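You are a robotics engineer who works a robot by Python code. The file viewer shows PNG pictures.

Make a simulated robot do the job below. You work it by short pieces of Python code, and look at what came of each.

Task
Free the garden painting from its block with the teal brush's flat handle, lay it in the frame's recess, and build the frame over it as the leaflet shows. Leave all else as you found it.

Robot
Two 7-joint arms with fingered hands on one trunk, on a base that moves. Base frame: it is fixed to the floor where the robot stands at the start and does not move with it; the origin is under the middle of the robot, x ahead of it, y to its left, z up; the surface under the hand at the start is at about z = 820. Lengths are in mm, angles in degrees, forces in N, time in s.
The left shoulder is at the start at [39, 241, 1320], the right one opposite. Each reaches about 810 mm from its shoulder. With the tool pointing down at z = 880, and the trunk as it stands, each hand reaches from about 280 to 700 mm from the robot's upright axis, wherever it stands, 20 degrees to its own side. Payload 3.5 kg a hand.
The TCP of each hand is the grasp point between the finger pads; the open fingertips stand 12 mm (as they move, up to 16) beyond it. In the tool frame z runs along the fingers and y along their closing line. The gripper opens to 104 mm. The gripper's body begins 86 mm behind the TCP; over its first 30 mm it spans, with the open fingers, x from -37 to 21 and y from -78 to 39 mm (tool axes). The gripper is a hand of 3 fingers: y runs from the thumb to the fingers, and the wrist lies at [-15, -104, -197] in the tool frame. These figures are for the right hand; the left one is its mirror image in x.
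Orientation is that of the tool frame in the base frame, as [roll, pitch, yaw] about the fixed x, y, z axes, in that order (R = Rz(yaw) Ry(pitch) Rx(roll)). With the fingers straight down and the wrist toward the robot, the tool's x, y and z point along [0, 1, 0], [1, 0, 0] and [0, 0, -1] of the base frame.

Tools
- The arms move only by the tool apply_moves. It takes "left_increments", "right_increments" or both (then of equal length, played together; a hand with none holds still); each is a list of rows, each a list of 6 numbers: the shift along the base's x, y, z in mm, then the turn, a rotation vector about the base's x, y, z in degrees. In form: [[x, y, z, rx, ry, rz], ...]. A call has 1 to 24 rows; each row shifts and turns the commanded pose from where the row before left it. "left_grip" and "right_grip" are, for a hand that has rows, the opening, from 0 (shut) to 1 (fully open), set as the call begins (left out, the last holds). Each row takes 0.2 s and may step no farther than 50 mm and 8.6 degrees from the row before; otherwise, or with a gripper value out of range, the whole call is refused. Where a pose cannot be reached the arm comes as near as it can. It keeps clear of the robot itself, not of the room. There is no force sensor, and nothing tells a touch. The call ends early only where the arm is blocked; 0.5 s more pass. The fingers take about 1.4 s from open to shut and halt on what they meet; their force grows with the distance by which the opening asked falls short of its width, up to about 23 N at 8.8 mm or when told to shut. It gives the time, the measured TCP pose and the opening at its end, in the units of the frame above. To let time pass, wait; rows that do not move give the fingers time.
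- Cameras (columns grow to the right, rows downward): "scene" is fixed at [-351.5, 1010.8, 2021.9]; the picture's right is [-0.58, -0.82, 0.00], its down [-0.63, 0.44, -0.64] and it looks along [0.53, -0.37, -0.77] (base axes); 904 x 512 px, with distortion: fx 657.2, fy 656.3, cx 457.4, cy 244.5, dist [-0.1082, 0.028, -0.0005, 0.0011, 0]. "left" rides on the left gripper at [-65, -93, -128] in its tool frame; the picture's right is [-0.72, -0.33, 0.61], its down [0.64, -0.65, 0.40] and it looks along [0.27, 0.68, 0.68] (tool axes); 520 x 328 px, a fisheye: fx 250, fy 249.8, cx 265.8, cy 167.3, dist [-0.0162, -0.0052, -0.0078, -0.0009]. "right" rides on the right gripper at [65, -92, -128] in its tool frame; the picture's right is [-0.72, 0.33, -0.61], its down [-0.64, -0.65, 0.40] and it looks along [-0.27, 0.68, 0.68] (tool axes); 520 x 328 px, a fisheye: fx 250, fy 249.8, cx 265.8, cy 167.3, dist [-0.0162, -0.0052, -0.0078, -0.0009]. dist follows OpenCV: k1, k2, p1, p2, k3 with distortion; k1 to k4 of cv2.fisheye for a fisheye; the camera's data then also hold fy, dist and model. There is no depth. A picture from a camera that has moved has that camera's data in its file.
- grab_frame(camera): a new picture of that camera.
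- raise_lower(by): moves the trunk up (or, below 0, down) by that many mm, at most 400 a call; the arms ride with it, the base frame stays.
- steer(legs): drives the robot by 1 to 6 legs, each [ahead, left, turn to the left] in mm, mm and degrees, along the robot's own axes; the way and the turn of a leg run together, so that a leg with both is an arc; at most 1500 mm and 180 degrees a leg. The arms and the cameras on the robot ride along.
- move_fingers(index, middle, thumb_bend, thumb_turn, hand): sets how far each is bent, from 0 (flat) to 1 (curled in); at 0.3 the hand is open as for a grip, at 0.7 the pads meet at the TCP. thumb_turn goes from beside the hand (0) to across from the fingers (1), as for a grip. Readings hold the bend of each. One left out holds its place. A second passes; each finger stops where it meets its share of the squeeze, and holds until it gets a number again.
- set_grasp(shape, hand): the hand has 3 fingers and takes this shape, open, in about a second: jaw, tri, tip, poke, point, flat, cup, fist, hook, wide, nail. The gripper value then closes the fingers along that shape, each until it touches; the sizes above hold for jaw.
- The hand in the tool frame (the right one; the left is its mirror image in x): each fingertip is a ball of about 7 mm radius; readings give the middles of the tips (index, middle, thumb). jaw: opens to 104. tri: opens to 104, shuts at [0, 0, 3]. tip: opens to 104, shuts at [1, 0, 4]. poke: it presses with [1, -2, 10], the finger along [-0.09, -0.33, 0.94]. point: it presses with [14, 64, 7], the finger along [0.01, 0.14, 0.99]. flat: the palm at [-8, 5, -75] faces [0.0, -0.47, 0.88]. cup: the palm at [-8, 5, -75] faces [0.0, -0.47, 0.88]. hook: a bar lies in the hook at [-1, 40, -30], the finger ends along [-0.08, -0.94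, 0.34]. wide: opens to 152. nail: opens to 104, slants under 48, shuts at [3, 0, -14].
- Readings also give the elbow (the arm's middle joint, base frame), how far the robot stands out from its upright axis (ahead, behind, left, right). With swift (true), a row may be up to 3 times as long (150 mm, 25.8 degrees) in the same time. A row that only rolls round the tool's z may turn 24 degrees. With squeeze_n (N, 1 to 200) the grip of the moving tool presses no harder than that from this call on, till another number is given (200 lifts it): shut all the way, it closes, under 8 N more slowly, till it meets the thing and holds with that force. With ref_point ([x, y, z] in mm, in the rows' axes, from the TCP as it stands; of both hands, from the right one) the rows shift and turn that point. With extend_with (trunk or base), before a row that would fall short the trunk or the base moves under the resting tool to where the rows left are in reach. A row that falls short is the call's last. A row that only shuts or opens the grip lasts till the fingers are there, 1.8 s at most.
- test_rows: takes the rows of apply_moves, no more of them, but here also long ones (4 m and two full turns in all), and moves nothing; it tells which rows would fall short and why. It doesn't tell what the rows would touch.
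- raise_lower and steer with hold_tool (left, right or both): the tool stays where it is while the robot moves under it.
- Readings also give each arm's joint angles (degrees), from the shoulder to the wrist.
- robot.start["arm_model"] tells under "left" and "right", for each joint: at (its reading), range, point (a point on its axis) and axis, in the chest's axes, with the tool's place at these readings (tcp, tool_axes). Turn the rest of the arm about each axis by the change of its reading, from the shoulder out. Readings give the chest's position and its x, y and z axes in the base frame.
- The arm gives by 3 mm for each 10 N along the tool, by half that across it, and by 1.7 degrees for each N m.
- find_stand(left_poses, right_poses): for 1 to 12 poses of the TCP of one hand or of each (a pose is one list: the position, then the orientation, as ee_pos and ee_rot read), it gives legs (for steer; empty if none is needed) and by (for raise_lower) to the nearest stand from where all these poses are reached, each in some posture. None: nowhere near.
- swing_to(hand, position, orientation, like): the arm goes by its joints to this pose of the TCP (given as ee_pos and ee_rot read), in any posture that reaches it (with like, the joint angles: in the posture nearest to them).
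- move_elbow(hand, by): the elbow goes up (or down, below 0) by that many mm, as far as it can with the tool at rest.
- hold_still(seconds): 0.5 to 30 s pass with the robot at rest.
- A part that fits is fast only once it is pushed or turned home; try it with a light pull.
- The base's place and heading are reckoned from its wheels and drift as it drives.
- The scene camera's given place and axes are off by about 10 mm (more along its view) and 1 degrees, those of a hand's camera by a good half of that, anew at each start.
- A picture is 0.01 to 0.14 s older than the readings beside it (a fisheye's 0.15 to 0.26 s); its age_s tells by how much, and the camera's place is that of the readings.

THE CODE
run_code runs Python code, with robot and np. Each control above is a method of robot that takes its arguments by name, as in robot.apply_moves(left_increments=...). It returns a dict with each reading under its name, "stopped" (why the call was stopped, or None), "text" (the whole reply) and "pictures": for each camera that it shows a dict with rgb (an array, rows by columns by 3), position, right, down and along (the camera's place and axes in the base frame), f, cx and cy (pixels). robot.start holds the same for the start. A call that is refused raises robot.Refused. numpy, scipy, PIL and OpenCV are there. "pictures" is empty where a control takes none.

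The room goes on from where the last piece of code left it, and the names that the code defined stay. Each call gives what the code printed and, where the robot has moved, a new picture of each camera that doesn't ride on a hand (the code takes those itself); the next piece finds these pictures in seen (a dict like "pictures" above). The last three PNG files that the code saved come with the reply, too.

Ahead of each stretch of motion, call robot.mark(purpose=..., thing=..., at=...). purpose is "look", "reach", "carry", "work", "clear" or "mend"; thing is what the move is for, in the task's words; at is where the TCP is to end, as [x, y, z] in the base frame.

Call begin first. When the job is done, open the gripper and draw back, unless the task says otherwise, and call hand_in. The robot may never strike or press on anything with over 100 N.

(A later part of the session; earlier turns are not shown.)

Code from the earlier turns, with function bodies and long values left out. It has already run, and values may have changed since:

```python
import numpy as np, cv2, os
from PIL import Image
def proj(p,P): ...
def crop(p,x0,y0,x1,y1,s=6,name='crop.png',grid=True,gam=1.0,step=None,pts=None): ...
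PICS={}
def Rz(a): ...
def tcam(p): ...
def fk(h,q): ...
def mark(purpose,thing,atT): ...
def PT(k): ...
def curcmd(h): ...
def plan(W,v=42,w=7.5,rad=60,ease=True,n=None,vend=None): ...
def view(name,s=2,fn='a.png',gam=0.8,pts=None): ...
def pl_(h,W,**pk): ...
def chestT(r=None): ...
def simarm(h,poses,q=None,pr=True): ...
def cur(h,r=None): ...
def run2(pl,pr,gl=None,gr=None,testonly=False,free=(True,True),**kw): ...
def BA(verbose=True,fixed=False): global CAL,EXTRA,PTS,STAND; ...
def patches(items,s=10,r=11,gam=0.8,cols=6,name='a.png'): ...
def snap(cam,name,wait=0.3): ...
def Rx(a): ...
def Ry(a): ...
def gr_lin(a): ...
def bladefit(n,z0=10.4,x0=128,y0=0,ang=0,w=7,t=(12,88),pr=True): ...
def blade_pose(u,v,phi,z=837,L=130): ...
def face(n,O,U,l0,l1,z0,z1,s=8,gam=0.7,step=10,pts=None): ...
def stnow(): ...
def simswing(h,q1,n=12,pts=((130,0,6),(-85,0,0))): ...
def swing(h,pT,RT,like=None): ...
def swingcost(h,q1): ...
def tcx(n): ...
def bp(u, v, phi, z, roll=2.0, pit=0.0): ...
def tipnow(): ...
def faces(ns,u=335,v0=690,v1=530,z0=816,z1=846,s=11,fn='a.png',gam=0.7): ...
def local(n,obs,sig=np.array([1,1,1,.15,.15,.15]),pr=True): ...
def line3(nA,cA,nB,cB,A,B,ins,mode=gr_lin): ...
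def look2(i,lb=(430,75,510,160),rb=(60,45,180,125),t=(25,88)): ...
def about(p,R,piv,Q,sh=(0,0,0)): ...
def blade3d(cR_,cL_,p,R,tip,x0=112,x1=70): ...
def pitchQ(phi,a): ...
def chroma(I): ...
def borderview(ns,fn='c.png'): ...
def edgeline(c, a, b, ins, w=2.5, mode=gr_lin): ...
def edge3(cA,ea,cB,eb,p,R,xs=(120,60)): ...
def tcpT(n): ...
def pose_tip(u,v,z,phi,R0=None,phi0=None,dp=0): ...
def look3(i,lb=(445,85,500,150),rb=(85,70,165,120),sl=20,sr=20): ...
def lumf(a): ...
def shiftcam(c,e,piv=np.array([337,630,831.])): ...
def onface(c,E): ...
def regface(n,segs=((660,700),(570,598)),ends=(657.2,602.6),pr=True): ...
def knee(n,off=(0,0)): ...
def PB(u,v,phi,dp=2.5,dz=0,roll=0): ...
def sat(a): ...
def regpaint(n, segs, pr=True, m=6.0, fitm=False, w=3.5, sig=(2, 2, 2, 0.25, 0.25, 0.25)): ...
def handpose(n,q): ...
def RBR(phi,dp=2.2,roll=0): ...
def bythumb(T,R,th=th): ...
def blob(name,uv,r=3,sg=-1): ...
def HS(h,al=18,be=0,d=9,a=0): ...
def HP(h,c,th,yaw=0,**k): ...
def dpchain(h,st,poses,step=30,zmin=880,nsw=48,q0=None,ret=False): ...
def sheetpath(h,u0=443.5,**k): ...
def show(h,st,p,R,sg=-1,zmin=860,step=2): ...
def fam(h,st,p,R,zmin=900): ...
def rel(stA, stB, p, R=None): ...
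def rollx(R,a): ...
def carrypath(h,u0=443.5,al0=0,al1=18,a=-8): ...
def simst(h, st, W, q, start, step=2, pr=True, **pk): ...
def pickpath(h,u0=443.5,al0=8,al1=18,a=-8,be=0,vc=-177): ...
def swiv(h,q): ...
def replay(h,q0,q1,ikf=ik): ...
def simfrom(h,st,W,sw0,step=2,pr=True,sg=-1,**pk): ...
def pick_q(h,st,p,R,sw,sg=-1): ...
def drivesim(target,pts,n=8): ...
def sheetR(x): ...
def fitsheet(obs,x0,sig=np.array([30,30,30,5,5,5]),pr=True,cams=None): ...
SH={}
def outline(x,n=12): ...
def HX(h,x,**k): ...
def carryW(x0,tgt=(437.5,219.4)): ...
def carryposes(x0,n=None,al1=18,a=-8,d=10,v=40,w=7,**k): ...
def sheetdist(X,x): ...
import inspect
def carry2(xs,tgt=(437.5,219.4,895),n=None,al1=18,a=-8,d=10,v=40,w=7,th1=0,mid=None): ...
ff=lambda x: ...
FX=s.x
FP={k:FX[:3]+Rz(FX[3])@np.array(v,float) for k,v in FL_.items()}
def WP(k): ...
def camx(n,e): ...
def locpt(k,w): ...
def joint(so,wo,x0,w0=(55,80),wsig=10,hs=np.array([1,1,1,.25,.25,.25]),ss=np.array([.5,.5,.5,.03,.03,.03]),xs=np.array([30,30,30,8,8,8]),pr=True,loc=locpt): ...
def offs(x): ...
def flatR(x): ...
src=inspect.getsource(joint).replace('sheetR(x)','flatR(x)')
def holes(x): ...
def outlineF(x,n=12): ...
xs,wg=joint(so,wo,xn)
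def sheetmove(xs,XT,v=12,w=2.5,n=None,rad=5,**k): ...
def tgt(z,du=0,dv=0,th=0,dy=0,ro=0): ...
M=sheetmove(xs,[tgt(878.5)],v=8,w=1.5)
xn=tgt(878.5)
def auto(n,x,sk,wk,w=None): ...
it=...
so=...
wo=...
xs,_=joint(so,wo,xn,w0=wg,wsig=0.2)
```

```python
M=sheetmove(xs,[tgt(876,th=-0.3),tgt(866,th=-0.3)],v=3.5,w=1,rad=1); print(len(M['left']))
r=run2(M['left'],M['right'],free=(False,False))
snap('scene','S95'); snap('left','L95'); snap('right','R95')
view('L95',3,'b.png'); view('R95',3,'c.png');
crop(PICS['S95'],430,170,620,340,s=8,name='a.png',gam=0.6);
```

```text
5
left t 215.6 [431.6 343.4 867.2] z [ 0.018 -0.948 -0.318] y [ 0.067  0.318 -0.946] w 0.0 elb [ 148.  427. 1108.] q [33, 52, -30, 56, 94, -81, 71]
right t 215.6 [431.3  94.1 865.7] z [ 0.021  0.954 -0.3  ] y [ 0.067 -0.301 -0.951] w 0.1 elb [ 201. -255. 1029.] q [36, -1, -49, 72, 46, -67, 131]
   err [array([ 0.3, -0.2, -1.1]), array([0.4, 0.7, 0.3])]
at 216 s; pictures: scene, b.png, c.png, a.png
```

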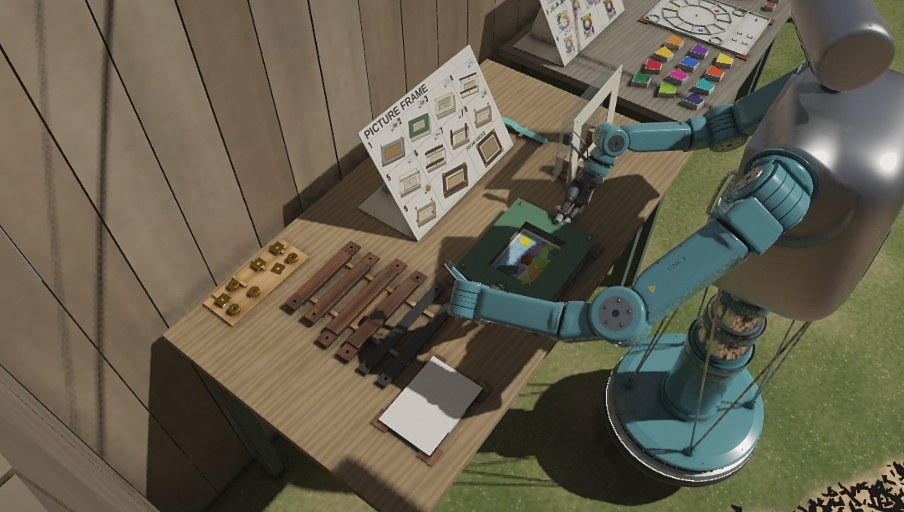

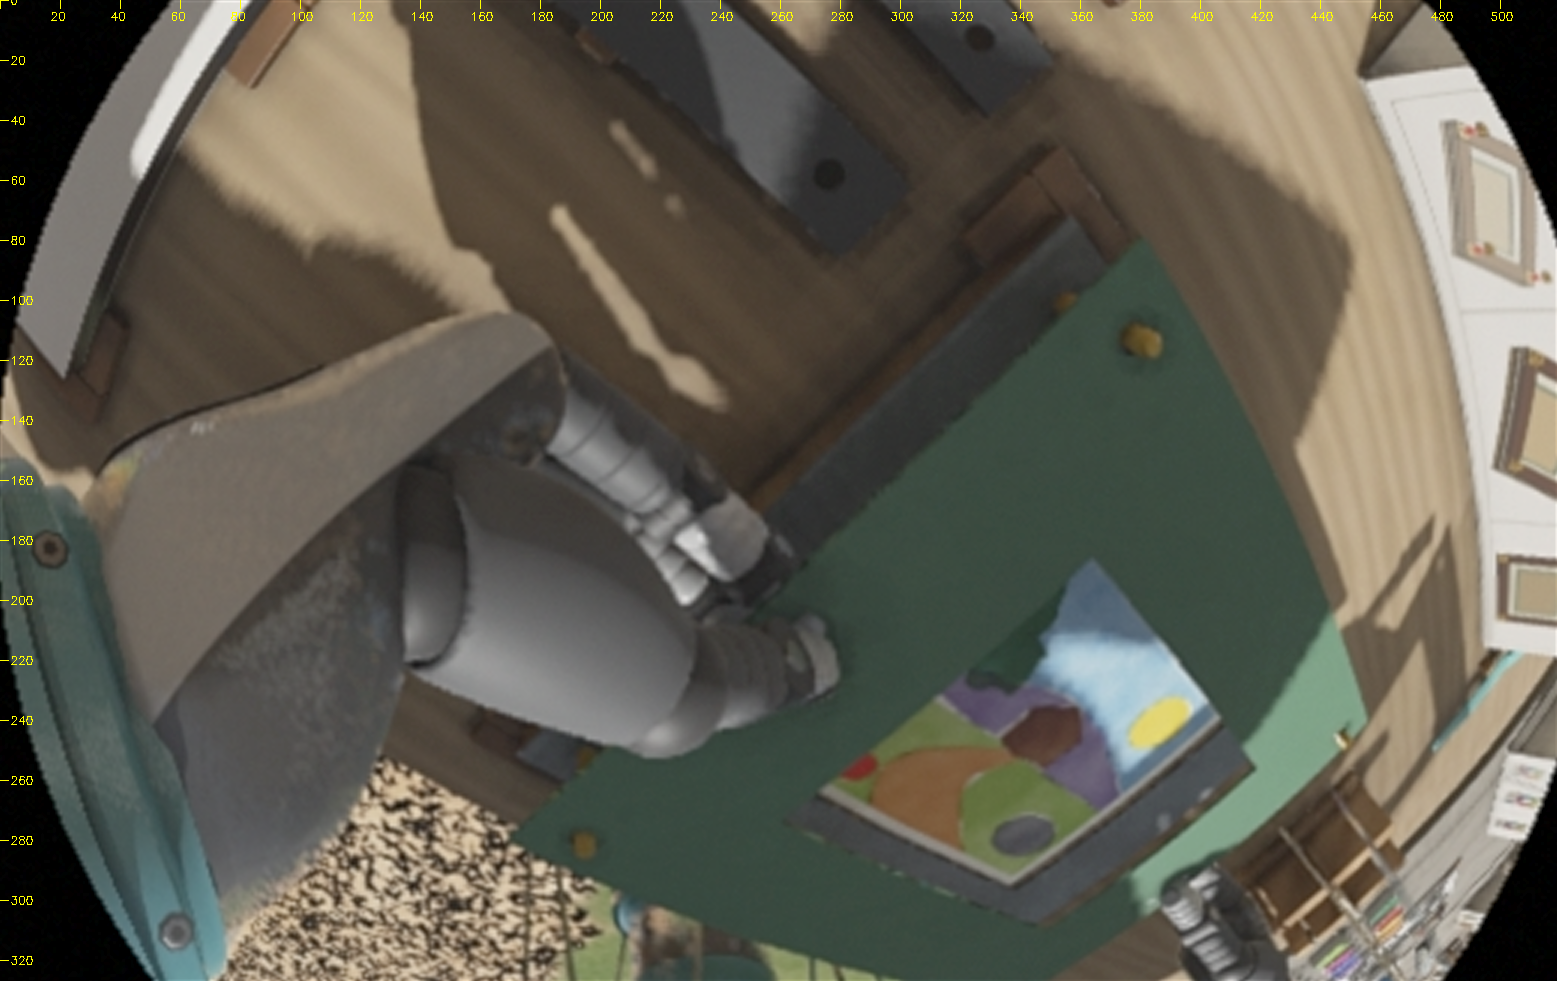

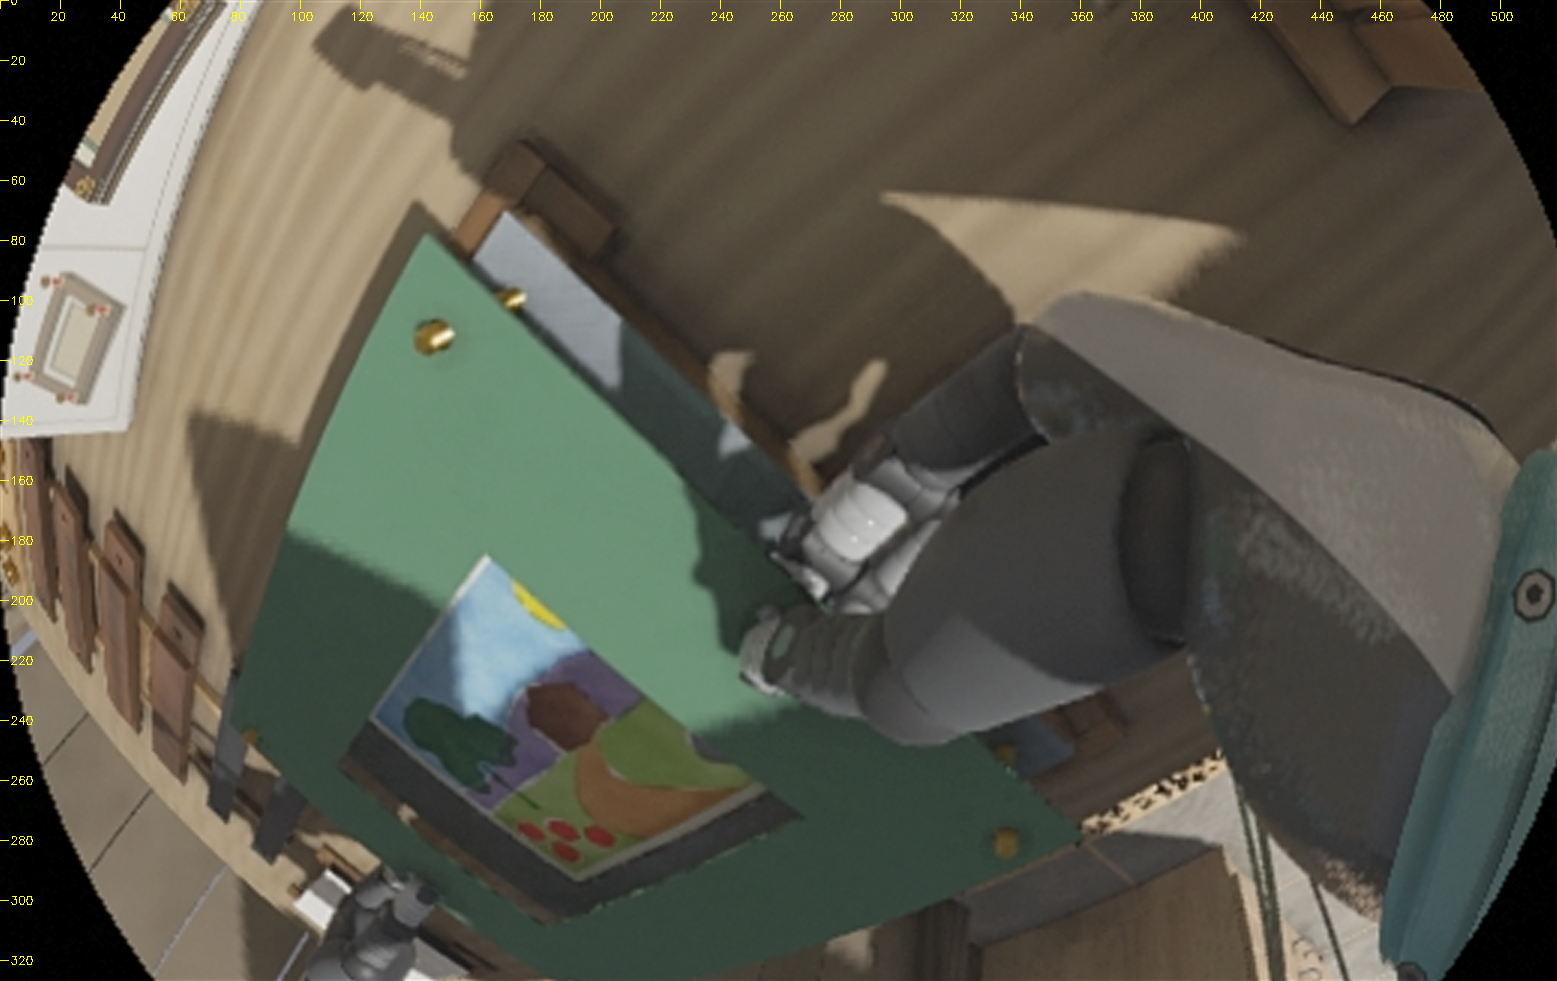

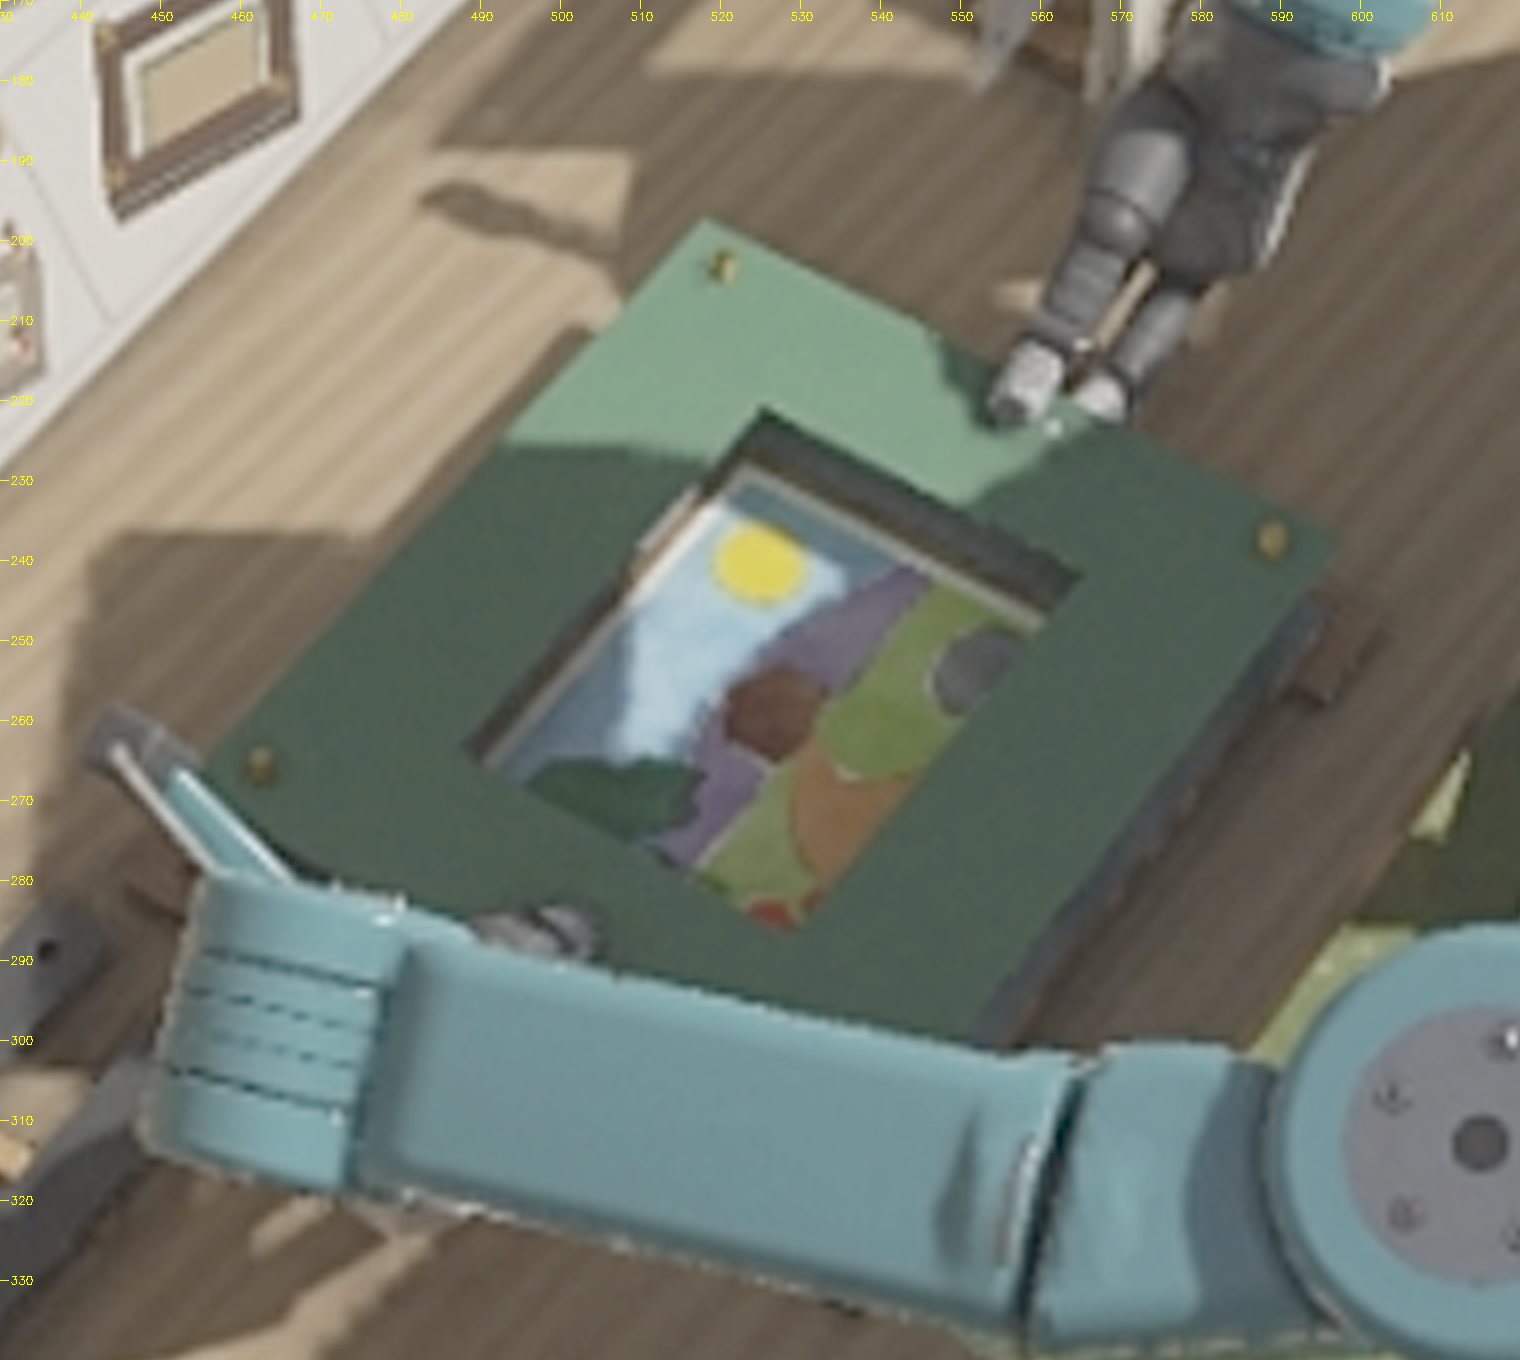

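```python
def toolview(name,h,tcp,x=0,s=8,fn='a.png',y0=-70,y1=70,z0=-130,z1=30,gam=0.6):
    p,R=tcp; c=tcx(name); Z,Y=np.meshgrid(np.arange(z0,z1,1/s),np.arange(y0,y1,1/s))
    X=p+np.c_[np.full(Z.size,x),Y.ravel(),Z.ravel()]@R.T; uv=proj(c,X).astype('f4')
    im=cv2.remap(PICS[name]['rgb'],uv[:,0].reshape(Z.shape),uv[:,1].reshape(Z.shape),cv2.INTER_CUBIC); im=np.ascontiguousarray((255*(im/255.)**gam).astype('u1'))
    for z in range(z0,z1,10): cv2.line(im,(int((z-z0)*s),0),(int((z-z0)*s),im.shape[0]),(255,255,0),1) if z%20==0 else None; cv2.putText(im,str(z),(int((z-z0)*s),12),0,0.4,(255,255,0),1)
    for y in range(y0,y1,10): cv2.line(im,(0,int((y-y0)*s)),(im.shape[1],int((y-y0)*s)),(255,255,0),1) if y%20==0 else None; cv2.putText(im,str(y),(0,int((y-y0)*s)),0,0.4,(255,255,0),1)
    Image.fromarray(im).save(fn)
toolview('S92','left',tcpT('L92'),x=-6,s=7)
toolview('L92','left',tcpT('L92'),x=-6,s=7,fn='b.png')
```

```text
at 216 s; pictures: a.png, b.png
```

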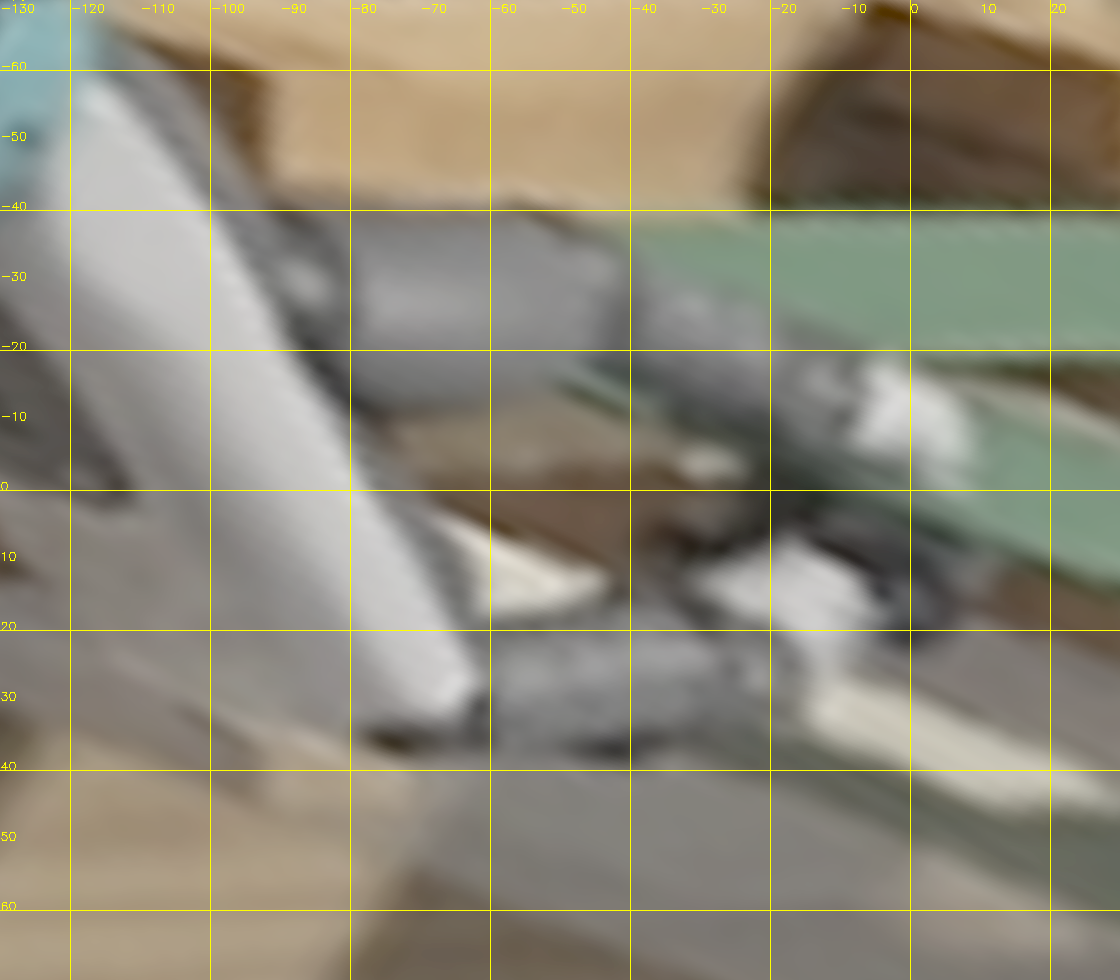

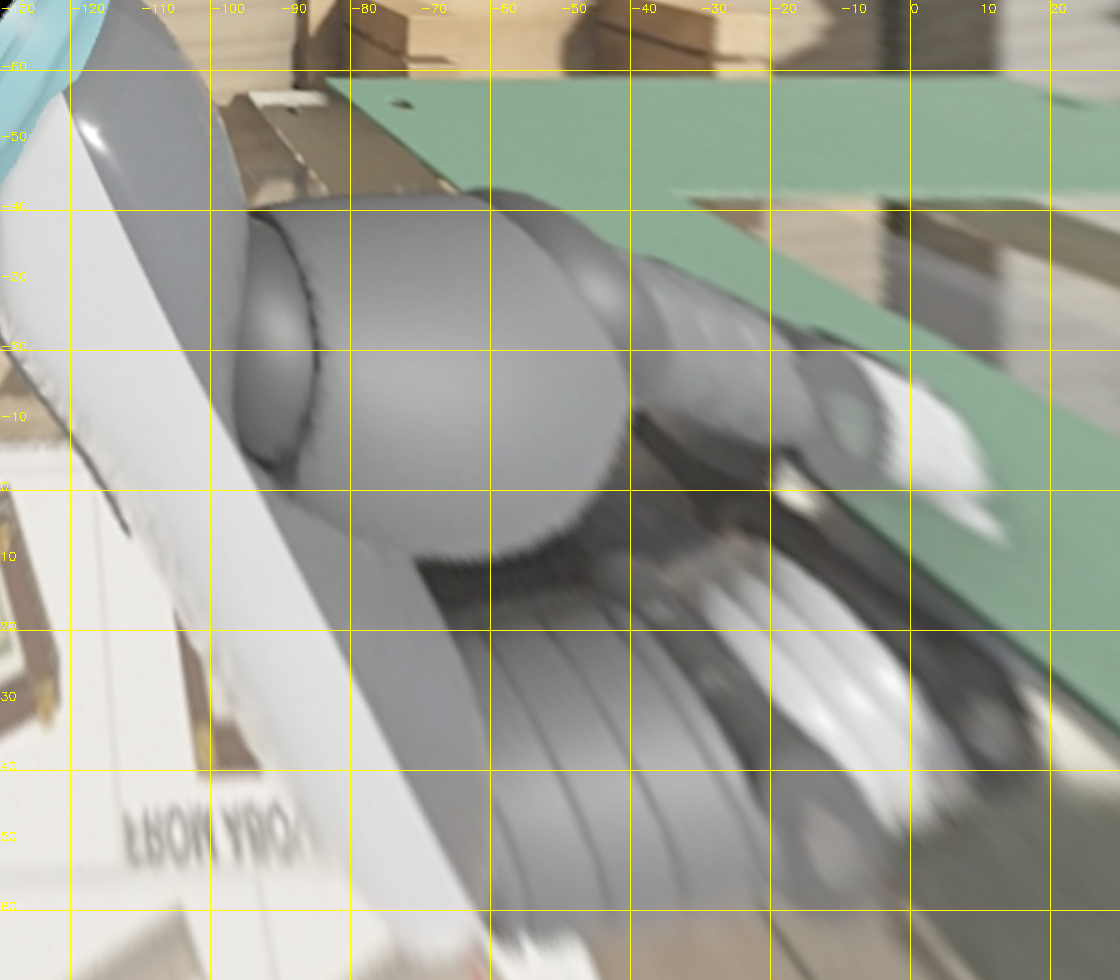

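```python
HB=[((6,10,4),8),((-11,10,4),8),((0,-12,3),10),((8,28,-25),11),((-14,28,-25),11),((12,26,-66),14),((-16,26,-66),14),((0,-28,-55),15),((-5,-10,-100),28),((-10,-45,-120),30),((-15,-72,-145),33),((-15,-104,-197),46),((68,-99,-135),20),((40,-85,-135),10)]
def body(h,p,R,elb=None,op=0):
    s=1 if h=='right' else -1
    P=np.array([p+R@np.array([s*c[0],c[1]+(op/2 if i in(0,1) else -op/2 if i==2 else op/4 if i in(3,4) else 0),c[2]]) for i,(c,_) in enumerate(HB)]); rr=np.array([r for _,r in HB],float)
    if elb is not None:
        w=P[11]; P=np.vstack([P]+[w+(elb-w)*t for t in(.2,.4,.6,.8,1)]); rr=np.r_[rr,36,38,40,42,50]
    return P,rr
def segd(X,a,b):
    t=np.clip((X-a)@(b-a)/((b-a)@(b-a)),0,1); return np.linalg.norm(X-a-t[:,None]*(b-a),axis=1)
def clear(h,poses,sheets=(),q=None,op=20,pr=True,extra=None):
    S=simarm(h,poses,q,pr=False)
    for (p,R),(q,e,pts) in zip(poses,S):
        P,rr=body(h,p,R,pts[3],op); o={}
        for k in sheets: d=sheetdist(P,SH[k])-rr; o[k]=(int(d.min()),int(d.argmin()))
        d=np.min([segd(P,FP[k+'b'],FP[k+'t']) for k in('pFL','pFR','pNL','pNR')],axis=0)-rr-3; o['post']=(int(d.min()),int(d.argmin()))
        d=P[:,2]-rr-820.5; o['tab']=(int(d.min()),int(d.argmin()))
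        if extra: o.update(extra(P,rr))
        if pr: print(p.round(0),'q',q.round(0).astype(int),'e',round(e,1),o)
    return S
xc=SH['c']+np.array([2,0.8,-1.4,0,0,0])
def HF(h,c,th,**k): return HP(h,c,th,FX[3],**k)
C0=lambda z:(FX[0],FX[1],z)
def release(h,z=856): return [HF(h,C0(z-1),3,al=25,a=-7,d=0),HF(h,C0(z-2),2,al=32,a=-7,d=-11)]
def backW(h,xn,z=856):
    if h=='right': return [HF(h,(432,215,905),5,al=32,a=-7,d=-11),HP(h,(385,170,950),20,0,al=22,a=-8,d=-11),HP(h,(365,40,975),48,0,al=10,a=-8,d=-15),HP(h,(375,-90,975),72,0,al=3,a=-8,d=-20),HP(h,(405,-185,950),88,1,al=0,a=-8,d=-28),HX(h,xn+[-25,0,0,0,0,0],al=0,a=-8,d=-28),HX(h,xn,al=0,a=-8,d=-25)]
    return [HF(h,(435,219,905),5,al=30,a=-7,d=-13),HP(h,(415,170,945),20,0,al=22,a=-8,d=-15),HP(h,(410,50,965),48,0,al=10,a=-8,d=-20),HP(h,(435,-70,965),72,0,al=3,a=-8,d=-25),HX(h,xn+[-10,25,8,-4,0,0],al=0,a=-8,d=-25),HX(h,xn,al=0,a=-8,d=-25)]
M=sheetmove(tgt(866,th=-0.3),[tgt(857,th=-0.3)],v=5)
for h in('left','right'):
    A=plan([M[h][-1]]+release(h),v=7,w=4,n=4); B=plan([A[-1]]+backW(h,xc),v=42,w=7.5,rad=40,n=21)
    print(h,len(plan([A[-1]]+backW(h,xc),v=42,w=7.5,rad=40))); clear(h,M[h]+A+B,'cq')
```

```text
left 15
[431. 344. 866.] q [ 33  52 -30  56  95 -81  71] e 0.0 {'c': (372, 2), 'q': (375, 2), 'post': (66, 1), 'tab': (10, 4)}
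[431. 344. 861.] q [ 33  51 -30  55  94 -80  70] e 0.1 {'c': (372, 2), 'q': (375, 2), 'post': (66, 1), 'tab': (5, 4)}
[431. 344. 859.] q [ 33  51 -30  55  94 -80  70] e 0.0 {'c': (372, 2), 'q': (375, 2), 'post': (66, 1), 'tab': (3, 4)}
[431. 348. 858.] q [ 33  52 -31  56  93 -79  72] e 0.2 {'c': (375, 2), 'q': (378, 2), 'post': (67, 1), 'tab': (3, 4)}
[431. 355. 855.] q [ 33  53 -32  60  89 -78  75] e 0.0 {'c': (381, 2), 'q': (384, 2), 'post': (68, 1), 'tab': (3, 4)}
[431. 362. 854.] q [ 33  54 -34  63  86 -77  79] e 0.0 {'c': (386, 2), 'q': (389, 2), 'post': (71, 1), 'tab': (5, 4)}
[431. 365. 854.] q [ 33  55 -34  64  84 -77  81] e 0.0 {'c': (389, 2), 'q': (392, 2), 'post': (72, 1), 'tab': (5, 1)}
[430. 366. 868.] q [ 32  57 -33  67  86 -78  82] e 0.0 {'c': (390, 2), 'q': (393, 2), 'post': (72, 1), 'tab': (20, 1)}
[428. 364. 897.] q [ 30  61 -31  73  89 -78  84] e 0.0 {'c': (389, 2), 'q': (392, 2), 'post': (70, 1), 'tab': (48, 1)}
[423. 355. 913.] q [ 25  64 -28  79  93 -73  84] e 0.0 {'c': (381, 2), 'q': (385, 2), 'post': (66, 1), 'tab': (62, 4)}
[417. 341. 925.] q [ 18  67 -24  86  97 -67  83] e 0.0 {'c': (370, 2), 'q': (375, 2), 'post': (63, 1), 'tab': (72, 4)}
[411. 324. 936.] q [ 12  70 -21  91 101 -60  82] e 0.0 {'c': (355, 2), 'q': (361, 2), 'post': (61, 4), 'tab': (80, 4)}
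[408. 307. 943.] q [  6  71 -18  96 104 -53  80] e 0.0 {'c': (340, 2), 'q': (347, 2), 'post': (61, 4), 'tab': (85, 4)}
[407. 290. 947.] q [  2  71 -16  98 105 -48  76] e 0.0 {'c': (325, 2), 'q': (333, 2), 'post': (65, 4), 'tab': (88, 4)}
[406. 270. 950.] q [ -1  69 -14 101 106 -43  73] e 0.0 {'c': (307, 2), 'q': (316, 2), 'post': (66, 6), 'tab': (90, 4)}
[406. 251. 952.] q [ -3  67 -13 103 106 -40  69] e 0.0 {'c': (290, 2), 'q': (300, 2), 'post': (69, 6), 'tab': (92, 4)}
[406. 231. 955.] q [ -5  64 -12 105 106 -37  65] e 0.0 {'c': (272, 2), 'q': (280, 0), 'post': (77, 6), 'tab': (94, 4)}
[407. 211. 957.] q [ -5  60 -12 105 106 -35  59] e 0.0 {'c': (254, 0), 'q': (261, 0), 'post': (81, 8), 'tab': (96, 4)}
[410. 189. 958.] q [ -4  55 -13 106 105 -33  55] e 0.0 {'c': (230, 0), 'q': (238, 0), 'post': (88, 8), 'tab': (98, 4)}
[414. 165. 958.] q [ -2  50 -15 105 103 -32  50] e 0.0 {'c': (205, 0), 'q': (213, 0), 'post': (95, 10), 'tab': (99, 4)}
[420. 141. 958.] q [  0  45 -16 104 103 -32  43] e 0.0 {'c': (180, 0), 'q': (188, 0), 'post': (90, 11), 'tab': (100, 4)}
[426. 117. 958.] q [  1  40 -16 102 103 -32  36] e 0.0 {'c': (155, 0), 'q': (163, 0), 'post': (80, 11), 'tab': (100, 6)}
[433.  95. 956.] q [  3  34 -16  99 105 -33  27] e 0.0 {'c': (132, 0), 'q': (141, 0), 'post': (72, 11), 'tab': (99, 6)}
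[443.  69. 952.] q [  5  28 -17  95 105 -33  20] e 0.0 {'c': (104, 0), 'q': (112, 0), 'post': (70, 4), 'tab': (96, 6)}
[455.  43. 947.] q [  8  22 -17  90 106 -34  11] e 0.0 {'c': (76, 0), 'q': (84, 0), 'post': (61, 6), 'tab': (83, 11)}
[468.  17. 941.] q [ 10  16 -17  84 108 -36   0] e 0.1 {'c': (51, 1), 'q': (55, 0), 'post': (50, 6), 'tab': (68, 11)}
[478.  -6. 934.] q [ 13  10 -16  78 110 -38 -10] e 0.0 {'c': (30, 1), 'q': (30, 0), 'post': (47, 10), 'tab': (54, 11)}
[484. -19. 930.] q [ 14   7 -15  74 111 -39 -15] e 0.0 {'c': (20, 2), 'q': (17, 1), 'post': (40, 11), 'tab': (46, 11)}
right 17
[431.  94. 863.] q [ 36  -1 -49  72  46 -67 130] e 0.0 {'c': (20, 12), 'q': (27, 12), 'post': (67, 1), 'tab': (6, 4)}
[431.  94. 859.] q [ 36  -1 -49  71  46 -66 130] e 0.1 {'c': (20, 12), 'q': (27, 12), 'post': (67, 1), 'tab': (2, 4)}
[431.  94. 857.] q [ 36  -1 -49  70  46 -66 129] e 0.0 {'c': (20, 12), 'q': (27, 12), 'post': (67, 1), 'tab': (0, 4)}
[430.  91. 856.] q [ 37  -1 -49  71  45 -68 132] e 0.0 {'c': (22, 12), 'q': (29, 12), 'post': (67, 1), 'tab': (1, 4)}
[430.  85. 855.] q [ 38  -2 -51  71  42 -72 135] e 0.0 {'c': (28, 12), 'q': (33, 12), 'post': (68, 1), 'tab': (3, 4)}
[430.  77. 854.] q [ 40  -2 -52  71  40 -76 138] e 0.0 {'c': (27, 11), 'q': (36, 12), 'post': (71, 1), 'tab': (5, 4)}
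[430.  73. 854.] q [ 41  -3 -53  71  39 -79 139] e 0.0 {'c': (26, 11), 'q': (38, 12), 'post': (72, 1), 'tab': (5, 1)}
[428.  72. 870.] q [ 41  -2 -53  75  39 -81 141] e 0.0 {'c': (32, 11), 'q': (39, 12), 'post': (72, 1), 'tab': (21, 1)}
[422.  66. 901.] q [ 41   0 -53  84  38 -86 145] e 0.0 {'c': (30, 12), 'q': (44, 12), 'post': (70, 1), 'tab': (53, 1)}
[410.  55. 917.] q [ 38   5 -53  94  36 -84 146] e 0.0 {'c': (30, 12), 'q': (58, 12), 'post': (71, 1), 'tab': (67, 4)}
[395.  40. 931.] q [ 34  11 -53 104  34 -82 146] e 0.0 {'c': (50, 12), 'q': (85, 12), 'post': (77, 1), 'tab': (78, 4)}
[382.  19. 944.] q [ 29  17 -52 113  32 -78 145] e 0.0 {'c': (75, 5), 'q': (113, 12), 'post': (93, 1), 'tab': (87, 4)}
[375.  -0. 951.] q [ 26  22 -51 119  31 -72 143] e 0.0 {'c': (80, 3), 'q': (118, 3), 'post': (110, 1), 'tab': (92, 4)}
[371. -25. 955.] q [ 22  28 -49 122  31 -65 139] e 0.0 {'c': (81, 3), 'q': (120, 3), 'post': (132, 1), 'tab': (96, 4)}
[368. -51. 959.] q [ 19  35 -47 125  31 -56 135] e 0.0 {'c': (83, 3), 'q': (123, 3), 'post': (156, 1), 'tab': (99, 4)}
[364. -76. 964.] q [ 15  42 -45 126  32 -45 131] e 0.0 {'c': (85, 3), 'q': (125, 3), 'post': (181, 1), 'tab': (103, 4)}
[ 362. -102.  967.] q [ 12  48 -44 126  34 -34 127] e 0.0 {'c': (86, 3), 'q': (127, 3), 'post': (205, 1), 'tab': (105, 4)}
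[ 362. -132.  968.] q [ 10  55 -45 124  38 -21 122] e 0.1 {'c': (85, 3), 'q': (126, 3), 'post': (234, 1), 'tab': (108, 4)}
[ 365. -164.  968.] q [ 13  62 -50 120  43  -7 116] e 0.0 {'c': (82, 3), 'q': (123, 3), 'post': (265, 1), 'tab': (109, 4)}
[ 368. -196.  968.] q [ 24  69 -64 115  44   8 115] e 0.0 {'c': (78, 3), 'q': (121, 3), 'post': (295, 1), 'tab': (110, 4)}
[ 372. -227.  967.] q [ 31  71 -74 109  39  21 119] e 0.1 {'c': (74, 3), 'q': (117, 3), 'post': (325, 1), 'tab': (109, 6)}
[ 378. -257.  963.] q [ 34  71 -77 101  33  32 122] e 0.1 {'c': (68, 3), 'q': (112, 3), 'post': (354, 2), 'tab': (107, 6)}
[ 387. -288.  957.] q [ 35  70 -79  91  29  41 124] e 0.0 {'c': (60, 3), 'q': (104, 3), 'post': (382, 2), 'tab': (97, 11)}
[ 398. -319.  949.] q [ 36  67 -79  80  25  52 126] e 0.0 {'c': (56, 3), 'q': (98, 3), 'post': (411, 2), 'tab': (80, 11)}
[ 415. -341.  942.] q [ 38  61 -79  66  22  62 127] e 0.1 {'c': (53, 0), 'q': (92, 3), 'post': (434, 2), 'tab': (63, 11)}
[ 446. -344.  935.] q [ 42  54 -79  53  19  67 131] e 0.1 {'c': (27, 0), 'q': (67, 0), 'post': (436, 1), 'tab': (53, 11)}
[ 479. -341.  930.] q [ 46  44 -80  36  17  73 134] e 0.0 {'c': (14, 0), 'q': (37, 1), 'post': (429, 1), 'tab': (46, 11)}
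[ 495. -339.  930.] q [ 48  38 -81  25  16  78 137] e 0.1 {'c': (19, 2), 'q': (23, 1), 'post': (426, 1), 'tab': (46, 11)}
at 216 s; pictures: none, as the robot has not moved
```

```python
h='right'
A=plan([M[h][-1]]+release(h),v=7,w=4,n=4)
for nm,W in {'a':[HF(h,(432,215,905),8,al=30,a=-7,d=-11),HP(h,(400,190,950),45,0,al=10,a=-8,d=-11),HP(h,(385,120,965),80,0,al=0,a=-8,d=-15),HP(h,(385,-60,960),90,0,al=0,a=-8,d=-20),HP(h,(405,-185,950),90,1,al=0,a=-8,d=-28),HX(h,xc+[-25,0,0,0,0,0],al=0,a=-8,d=-28),HX(h,xc,al=0,a=-8,d=-25)],
 'b':[HF(h,(432,215,905),8,al=30,a=-7,d=-11),HP(h,(410,215,950),50,0,al=10,a=-8,d=-11),HP(h,(405,190,960),90,0,al=0,a=-8,d=-15),HP(h,(405,-60,950),90,0,al=0,a=-8,d=-20),HP(h,(415,-185,945),90,1,al=0,a=-8,d=-28),HX(h,xc+[-25,0,0,0,0,0],al=0,a=-8,d=-28),HX(h,xc,al=0,a=-8,d=-25)]}.items():
    B=plan([A[-1]]+W,v=42,w=7.5,rad=40); print(nm,len(B)); S=simarm(h,M[h]+A+B,pr=False); print([s[0].round(0).astype(int).tolist() for s in S[8::2]], S[-1][0].round(0))
```

```text
a 22
[[39, 3, -53, 89, 35, -81, 144], [32, 10, -55, 100, 29, -69, 141], [26, 17, -56, 107, 23, -54, 137], [22, 23, -56, 109, 18, -37, 131], [19, 30, -56, 108, 14, -19, 125], [18, 36, -56, 104, 9, 1, 120], [16, 46, -53, 102, 10, 16, 121], [14, 54, -50, 95, 10, 32, 122], [17, 59, -51, 82, 9, 48, 128], [28, 53, -55, 57, 3, 64, 137], [44, 37, -59, 25, -4, 77, 141]] [ 44.  37. -59.  25.  -4.  77. 141.]
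b 25
[[39, 2, -53, 88, 35, -81, 144], [34, 8, -56, 97, 28, -70, 142], [29, 13, -57, 103, 20, -56, 138], [24, 16, -58, 103, 13, -39, 135], [22, 19, -58, 101, 5, -24, 130], [20, 20, -56, 96, -3, -7, 126], [18, 23, -53, 92, -7, 9, 122], [16, 35, -50, 94, -5, 17, 125], [15, 44, -47, 92, -2, 27, 128], [14, 52, -45, 85, 0, 40, 132], [18, 55, -46, 70, 0, 55, 136], [36, 42, -51, 38, -8, 72, 142]] [ 42.  36. -52.  25. -10.  77. 143.]
at 216 s; pictures: none, as the robot has not moved
```

```python
print(stnow())
xq=SH['q']+np.array([2.5,0.8,-1.4,0,0,0])
for x in (xc,xq):
  for d in (-25,-18,10):
    p,R=HX('right',x,al=0,a=-8,d=d)
    try:
        q=pick_q('right',stnow(),p,R,35); print(p.round(0),q.round(0),swiv('right',q).round(0))
    except Exception as e: print(p.round(0),'none',e)
def clearq(h,q0,q1,sheets,n=14,op=20):
    cp,cR=chestT()
    for t in np.linspace(0,1,n):
        q=np.array(q0)+(np.array(q1)-q0)*t; p,R,P,_=fk(h,q); p=cp+cR@p; R=cR@R
        B,rr=body(h,p,R,cp+cR@P[3],op); o={}
        for k in sheets: d=sheetdist(B,SH[k])-rr; o[k]=(int(d.min()),int(d.argmin()))
        d=np.min([segd(B,FP[k+'b'],FP[k+'t']) for k in('pFL','pFR','pNL','pNR')],axis=0)-rr-3; o['post']=(int(d.min()),int(d.argmin()))
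        d=B[:,2]-rr-820.5; o['tab']=(int(d.min()),int(d.argmin()))
        print(round(t,2),p.round(0),R[:,2].round(2),o,'elb',(cp+cR@P[3]).round(0))
q1=pick_q('right',stnow(),*HX('right',xc+[-45,0,8,0,0,0],al=0,a=-8,d=-28),35); print(q1.round(0))
clearq('right',np.array([34,11,-53,104,34,-82,146.]),q1,'cq')
```

```text
(np.float64(8.5405009119695), np.float64(-40.55898583714737), np.float64(-0.45837399496848175), np.float64(1274.9), np.float64(4.536938069636597), 0.0)
[ 495. -339.  930.] [ 37.  29. -10.  25. 129. -82. -29.] 36.0
[ 495. -332.  930.] [ 35.  29.  -9.  30. 129. -80. -28.] 36.0
[ 494. -304.  930.] [ 29.  28.  -9.  41. 129. -73. -24.] 36.0
[ 540. -334.  929.] none attempt to get argmin of an empty sequence
[ 540. -327.  929.] none attempt to get argmin of an empty sequence
[ 538. -299.  929.] none attempt to get argmin of an empty sequence
[ 19.  30.   4.  52. 124. -78. -19.]
0.0 [396.  35. 926.] [ 0.1   0.89 -0.44] {'c': (46, 12), 'q': (81, 12), 'post': (80, 1), 'tab': (73, 4)} elb [ 189. -318. 1020.]
0.08 [397.  16. 909.] [-0.02  0.9  -0.44] {'c': (23, 12), 'q': (61, 12), 'post': (89, 2), 'tab': (56, 4)} elb [ 185. -326. 1019.]
0.15 [396.  -4. 897.] [-0.14  0.9  -0.41] {'c': (8, 12), 'q': (48, 12), 'post': (100, 2), 'tab': (43, 4)} elb [ 180. -335. 1018.]
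0.23 [396. -24. 890.] [-0.24  0.91 -0.35] {'c': (0, 12), 'q': (41, 12), 'post': (116, 2), 'tab': (34, 4)} elb [ 176. -344. 1017.]
0.31 [396. -46. 887.] [-0.32  0.91 -0.28] {'c': (-4, 12), 'q': (36, 12), 'post': (137, 2), 'tab': (28, 4)} elb [ 171. -353. 1017.]
0.38 [399. -69. 888.] [-0.37  0.91 -0.2 ] {'c': (-6, 12), 'q': (35, 12), 'post': (162, 2), 'tab': (26, 4)} elb [ 166. -362. 1017.]
0.46 [403. -93. 892.] [-0.41  0.91 -0.12] {'c': (-4, 12), 'q': (37, 12), 'post': (188, 0), 'tab': (27, 4)} elb [ 160. -372. 1017.]
0.54 [ 408. -121.  897.] [-0.42  0.91 -0.06] {'c': (0, 12), 'q': (43, 12), 'post': (214, 0), 'tab': (31, 4)} elb [ 155. -381. 1018.]
0.62 [ 415. -150.  903.] [-0.41  0.91 -0.01] {'c': (8, 5), 'q': (50, 5), 'post': (244, 0), 'tab': (38, 4)} elb [ 149. -390. 1018.]
0.69 [ 423. -183.  911.] [-0.39  0.92  0.02] {'c': (2, 5), 'q': (44, 5), 'post': (277, 0), 'tab': (45, 6)} elb [ 144. -399. 1020.]
0.77 [ 431. -218.  918.] [-0.34  0.94  0.04] {'c': (-2, 5), 'q': (39, 5), 'post': (309, 0), 'tab': (54, 6)} elb [ 138. -407. 1021.]
0.85 [ 438. -256.  925.] [-0.27  0.96  0.03] {'c': (-5, 5), 'q': (38, 5), 'post': (347, 0), 'tab': (64, 6)} elb [ 131. -416. 1023.]
0.92 [ 445. -298.  931.] [-0.17  0.99  0.02] {'c': (-1, 3), 'q': (42, 3), 'post': (388, 1), 'tab': (63, 11)} elb [ 125. -425. 1025.]
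1.0 [ 450. -342.  938.] [-0.04  1.   -0.  ] {'c': (23, 0), 'q': (63, 1), 'post': (433, 1), 'tab': (54, 11)} elb [ 119. -433. 1028.]
at 216 s; pictures: none, as the robot has not moved
```

```python
h='right'
W1=[HF(h,(430,215,905),5,al=32,a=-7,d=-11),HP(h,(385,175,960),18,0,al=24,a=-8,d=-11),HP(h,(345,95,1000),30,0,al=15,a=-8,d=-15)]
B=plan([A[-1]]+W1,v=40,w=7,rad=40); S=clear(h,M[h]+A+B,'cq',pr=False); print(len(B),S[-1][0].round(0),B[-1][0])
for tg in ([-60,0,15,0,0,0],[-30,0,10,0,0,0],[0,0,0,0,0,0]):
    q1=pick_q('right',stnow(),*HX('right',xc+tg,al=0,a=-8,d=-28 if tg[0] else -25),35); print(q1.round(0))
    clearq('right',S[-1][0],q1,'c',n=12)
```

```text
7 [ 19.  36. -44. 135.  36. -66. 141.] [338.07179677 -55.         996.        ]
[ 14.  30.   6.  59. 124. -77. -16.]
0.0 [338. -55. 996.] [ 0.13  0.97 -0.22] {'c': (114, 3), 'post': (175, 1), 'tab': (135, 4)} elb [ 108. -443. 1031.]
0.09 [353. -73. 969.] [ 0.04  0.95 -0.3 ] {'c': (97, 5), 'post': (180, 1), 'tab': (110, 4)} elb [ 108. -442. 1030.]
0.18 [365. -93. 948.] [-0.06  0.94 -0.33] {'c': (79, 5), 'post': (194, 2), 'tab': (91, 4)} elb [ 108. -442. 1029.]
0.27 [ 374. -114.  934.] [-0.15  0.93 -0.33] {'c': (64, 5), 'post': (209, 2), 'tab': (77, 4)} elb [ 107. -441. 1029.]
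0.36 [ 382. -136.  925.] [-0.23  0.92 -0.3 ] {'c': (51, 5), 'post': (230, 2), 'tab': (67, 4)} elb [ 107. -440. 1028.]
0.45 [ 390. -159.  922.] [-0.28  0.92 -0.26] {'c': (40, 5), 'post': (253, 0), 'tab': (63, 4)} elb [ 106. -439. 1027.]
0.55 [ 398. -183.  923.] [-0.32  0.93 -0.2 ] {'c': (31, 5), 'post': (276, 0), 'tab': (63, 4)} elb [ 105. -439. 1027.]
0.64 [ 406. -209.  927.] [-0.32  0.93 -0.15] {'c': (22, 5), 'post': (303, 0), 'tab': (67, 4)} elb [ 104. -438. 1026.]
0.73 [ 414. -238.  932.] [-0.3   0.95 -0.1 ] {'c': (15, 5), 'post': (333, 1), 'tab': (74, 4)} elb [ 103. -438. 1025.]
0.82 [ 423. -269.  938.] [-0.25  0.97 -0.06] {'c': (13, 5), 'post': (365, 0), 'tab': (82, 6)} elb [ 101. -437. 1024.]
0.91 [ 430. -304.  942.] [-0.16  0.99 -0.03] {'c': (15, 3), 'post': (399, 1), 'tab': (83, 11)} elb [  99. -437. 1024.]
1.0 [ 435. -342.  945.] [-0.04  1.   -0.  ] {'c': (35, 0), 'post': (437, 1), 'tab': (61, 11)} elb [  98. -436. 1023.]
[ 23.  31.  -1.  47. 126. -78. -20.]
0.0 [338. -55. 996.] [ 0.13  0.97 -0.22] {'c': (114, 3), 'post': (175, 1), 'tab': (135, 4)} elb [ 108. -443. 1031.]
0.09 [356. -74. 964.] [ 0.03  0.95 -0.31] {'c': (93, 5), 'post': (180, 1), 'tab': (106, 4)} elb [ 111. -442. 1031.]
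0.18 [371. -96. 940.] [-0.07  0.93 -0.35] {'c': (73, 5), 'post': (193, 2), 'tab': (84, 4)} elb [ 114. -442. 1032.]
0.27 [ 383. -119.  924.] [-0.17  0.92 -0.36] {'c': (55, 5), 'post': (211, 2), 'tab': (68, 4)} elb [ 117. -441. 1032.]
0.36 [ 393. -142.  914.] [-0.25  0.91 -0.33] {'c': (40, 5), 'post': (233, 2), 'tab': (57, 4)} elb [ 120. -440. 1033.]
0.45 [ 403. -165.  911.] [-0.3   0.91 -0.28] {'c': (27, 5), 'post': (258, 2), 'tab': (53, 4)} elb [ 123. -439. 1033.]
0.55 [ 413. -189.  913.] [-0.34  0.92 -0.22] {'c': (14, 5), 'post': (285, 0), 'tab': (53, 4)} elb [ 125. -438. 1034.]
0.64 [ 424. -215.  918.] [-0.34  0.93 -0.16] {'c': (3, 5), 'post': (310, 0), 'tab': (58, 4)} elb [ 128. -438. 1034.]
0.73 [ 435. -243.  924.] [-0.32  0.94 -0.11] {'c': (-5, 5), 'post': (334, 0), 'tab': (66, 4)} elb [ 130. -437. 1035.]
0.82 [ 446. -273.  931.] [-0.26  0.96 -0.06] {'c': (-4, 3), 'post': (363, 0), 'tab': (76, 4)} elb [ 132. -437. 1036.]
0.91 [ 456. -306.  937.] [-0.17  0.99 -0.03] {'c': (0, 3), 'post': (395, 1), 'tab': (78, 11)} elb [ 134. -436. 1036.]
1.0 [ 465. -342.  940.] [-0.04  1.   -0.  ] {'c': (15, 0), 'post': (432, 1), 'tab': (56, 11)} elb [ 136. -435. 1037.]
[ 37.  29. -10.  25. 129. -82. -29.]
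0.0 [338. -55. 996.] [ 0.13  0.97 -0.22] {'c': (114, 3), 'post': (175, 1), 'tab': (135, 4)} elb [ 108. -443. 1031.]
0.09 [362. -77. 956.] [ 0.03  0.94 -0.34] {'c': (87, 5), 'post': (181, 1), 'tab': (99, 4)} elb [ 117. -442. 1033.]
0.18 [ 381. -102.  926.] [-0.09  0.92 -0.39] {'c': (62, 5), 'post': (194, 2), 'tab': (71, 4)} elb [ 125. -440. 1035.]
0.27 [ 397. -128.  906.] [-0.19  0.9  -0.4 ] {'c': (40, 5), 'post': (217, 2), 'tab': (51, 4)} elb [ 133. -438. 1037.]
0.36 [ 410. -154.  895.] [-0.28  0.89 -0.37] {'c': (21, 12), 'post': (243, 2), 'tab': (39, 4)} elb [ 141. -436. 1039.]
0.45 [ 422. -179.  891.] [-0.34  0.89 -0.31] {'c': (7, 5), 'post': (272, 2), 'tab': (33, 4)} elb [ 149. -434. 1042.]
0.55 [ 434. -203.  894.] [-0.38  0.9  -0.24] {'c': (-6, 5), 'post': (295, 0), 'tab': (34, 4)} elb [ 157. -433. 1045.]
0.64 [ 447. -227.  900.] [-0.38  0.91 -0.17] {'c': (-8, 8), 'post': (314, 0), 'tab': (40, 4)} elb [ 164. -431. 1049.]
0.73 [ 459. -253.  909.] [-0.35  0.93 -0.11] {'c': (-11, 6), 'post': (337, 0), 'tab': (50, 4)} elb [ 172. -429. 1052.]
0.82 [ 472. -280.  918.] [-0.29  0.96 -0.06] {'c': (-7, 0), 'post': (363, 0), 'tab': (62, 4)} elb [ 179. -427. 1056.]
0.91 [ 484. -308.  925.] [-0.18  0.98 -0.03] {'c': (0, 1), 'post': (393, 1), 'tab': (67, 11)} elb [ 186. -426. 1060.]
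1.0 [ 495. -339.  930.] [-0.04  1.   -0.  ] {'c': (19, 2), 'post': (426, 1), 'tab': (46, 11)} elb [ 193. -424. 1064.]
at 216 s; pictures: none, as the robot has not moved
```

```python
M=sheetmove(tgt(866,th=-0.3),[tgt(857,th=-0.3)],v=5)
r=run2(M['left'],M['right'],free=(False,False))
A={h:pl_(h,release(h),v=7,w=4,n=5) for h in('left','right')}
mark('clear','green mat',A['left'][-1][0])
r=run2(A['left'],A['right'],gl=0.07,gr=0.07)
snap('scene','S96'); snap('left','L96'); snap('right','R96')
view('L96',3,'b.png'); view('R96',3,'c.png');
crop(PICS['S96'],430,170,620,340,s=8,name='a.png',gam=0.6);
```

```text
left t 216.5 [431.7 343.2 859.3] z [ 0.019 -0.947 -0.32 ] y [ 0.069  0.32  -0.945] w 0.0 elb [ 153.  423. 1109.] q [33, 50, -30, 54, 94, -80, 70]
right t 216.5 [431.1  94.2 857.6] z [ 0.022  0.954 -0.299] y [ 0.067 -0.3   -0.952] w 0.1 elb [ 201. -255. 1028.] q [36, -2, -49, 70, 46, -66, 129]
   err [array([ 0.4, -1. , -0.2]), array([0.6, 0.7, 1.2])]
left t 218.5 [431.3 365.3 852.8] z [ 0.014 -0.849 -0.528] y [ 0.031  0.528 -0.848] w 6.7 elb [ 141.  438. 1120.] q [34, 55, -34, 64, 84, -78, 81]
right t 218.5 [430.5  74.4 853.3] z [ 0.022  0.848 -0.529] y [ 0.027 -0.529 -0.848] w 4.3 elb [ 227. -250. 1050.] q [43, -1, -57, 71, 42, -77, 142]
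   err [array([ 0.5,  0.6, -1.2]), array([-0.5,  1.6, -1.2])]
at 219 s; pictures: scene, b.png, c.png, a.png
```

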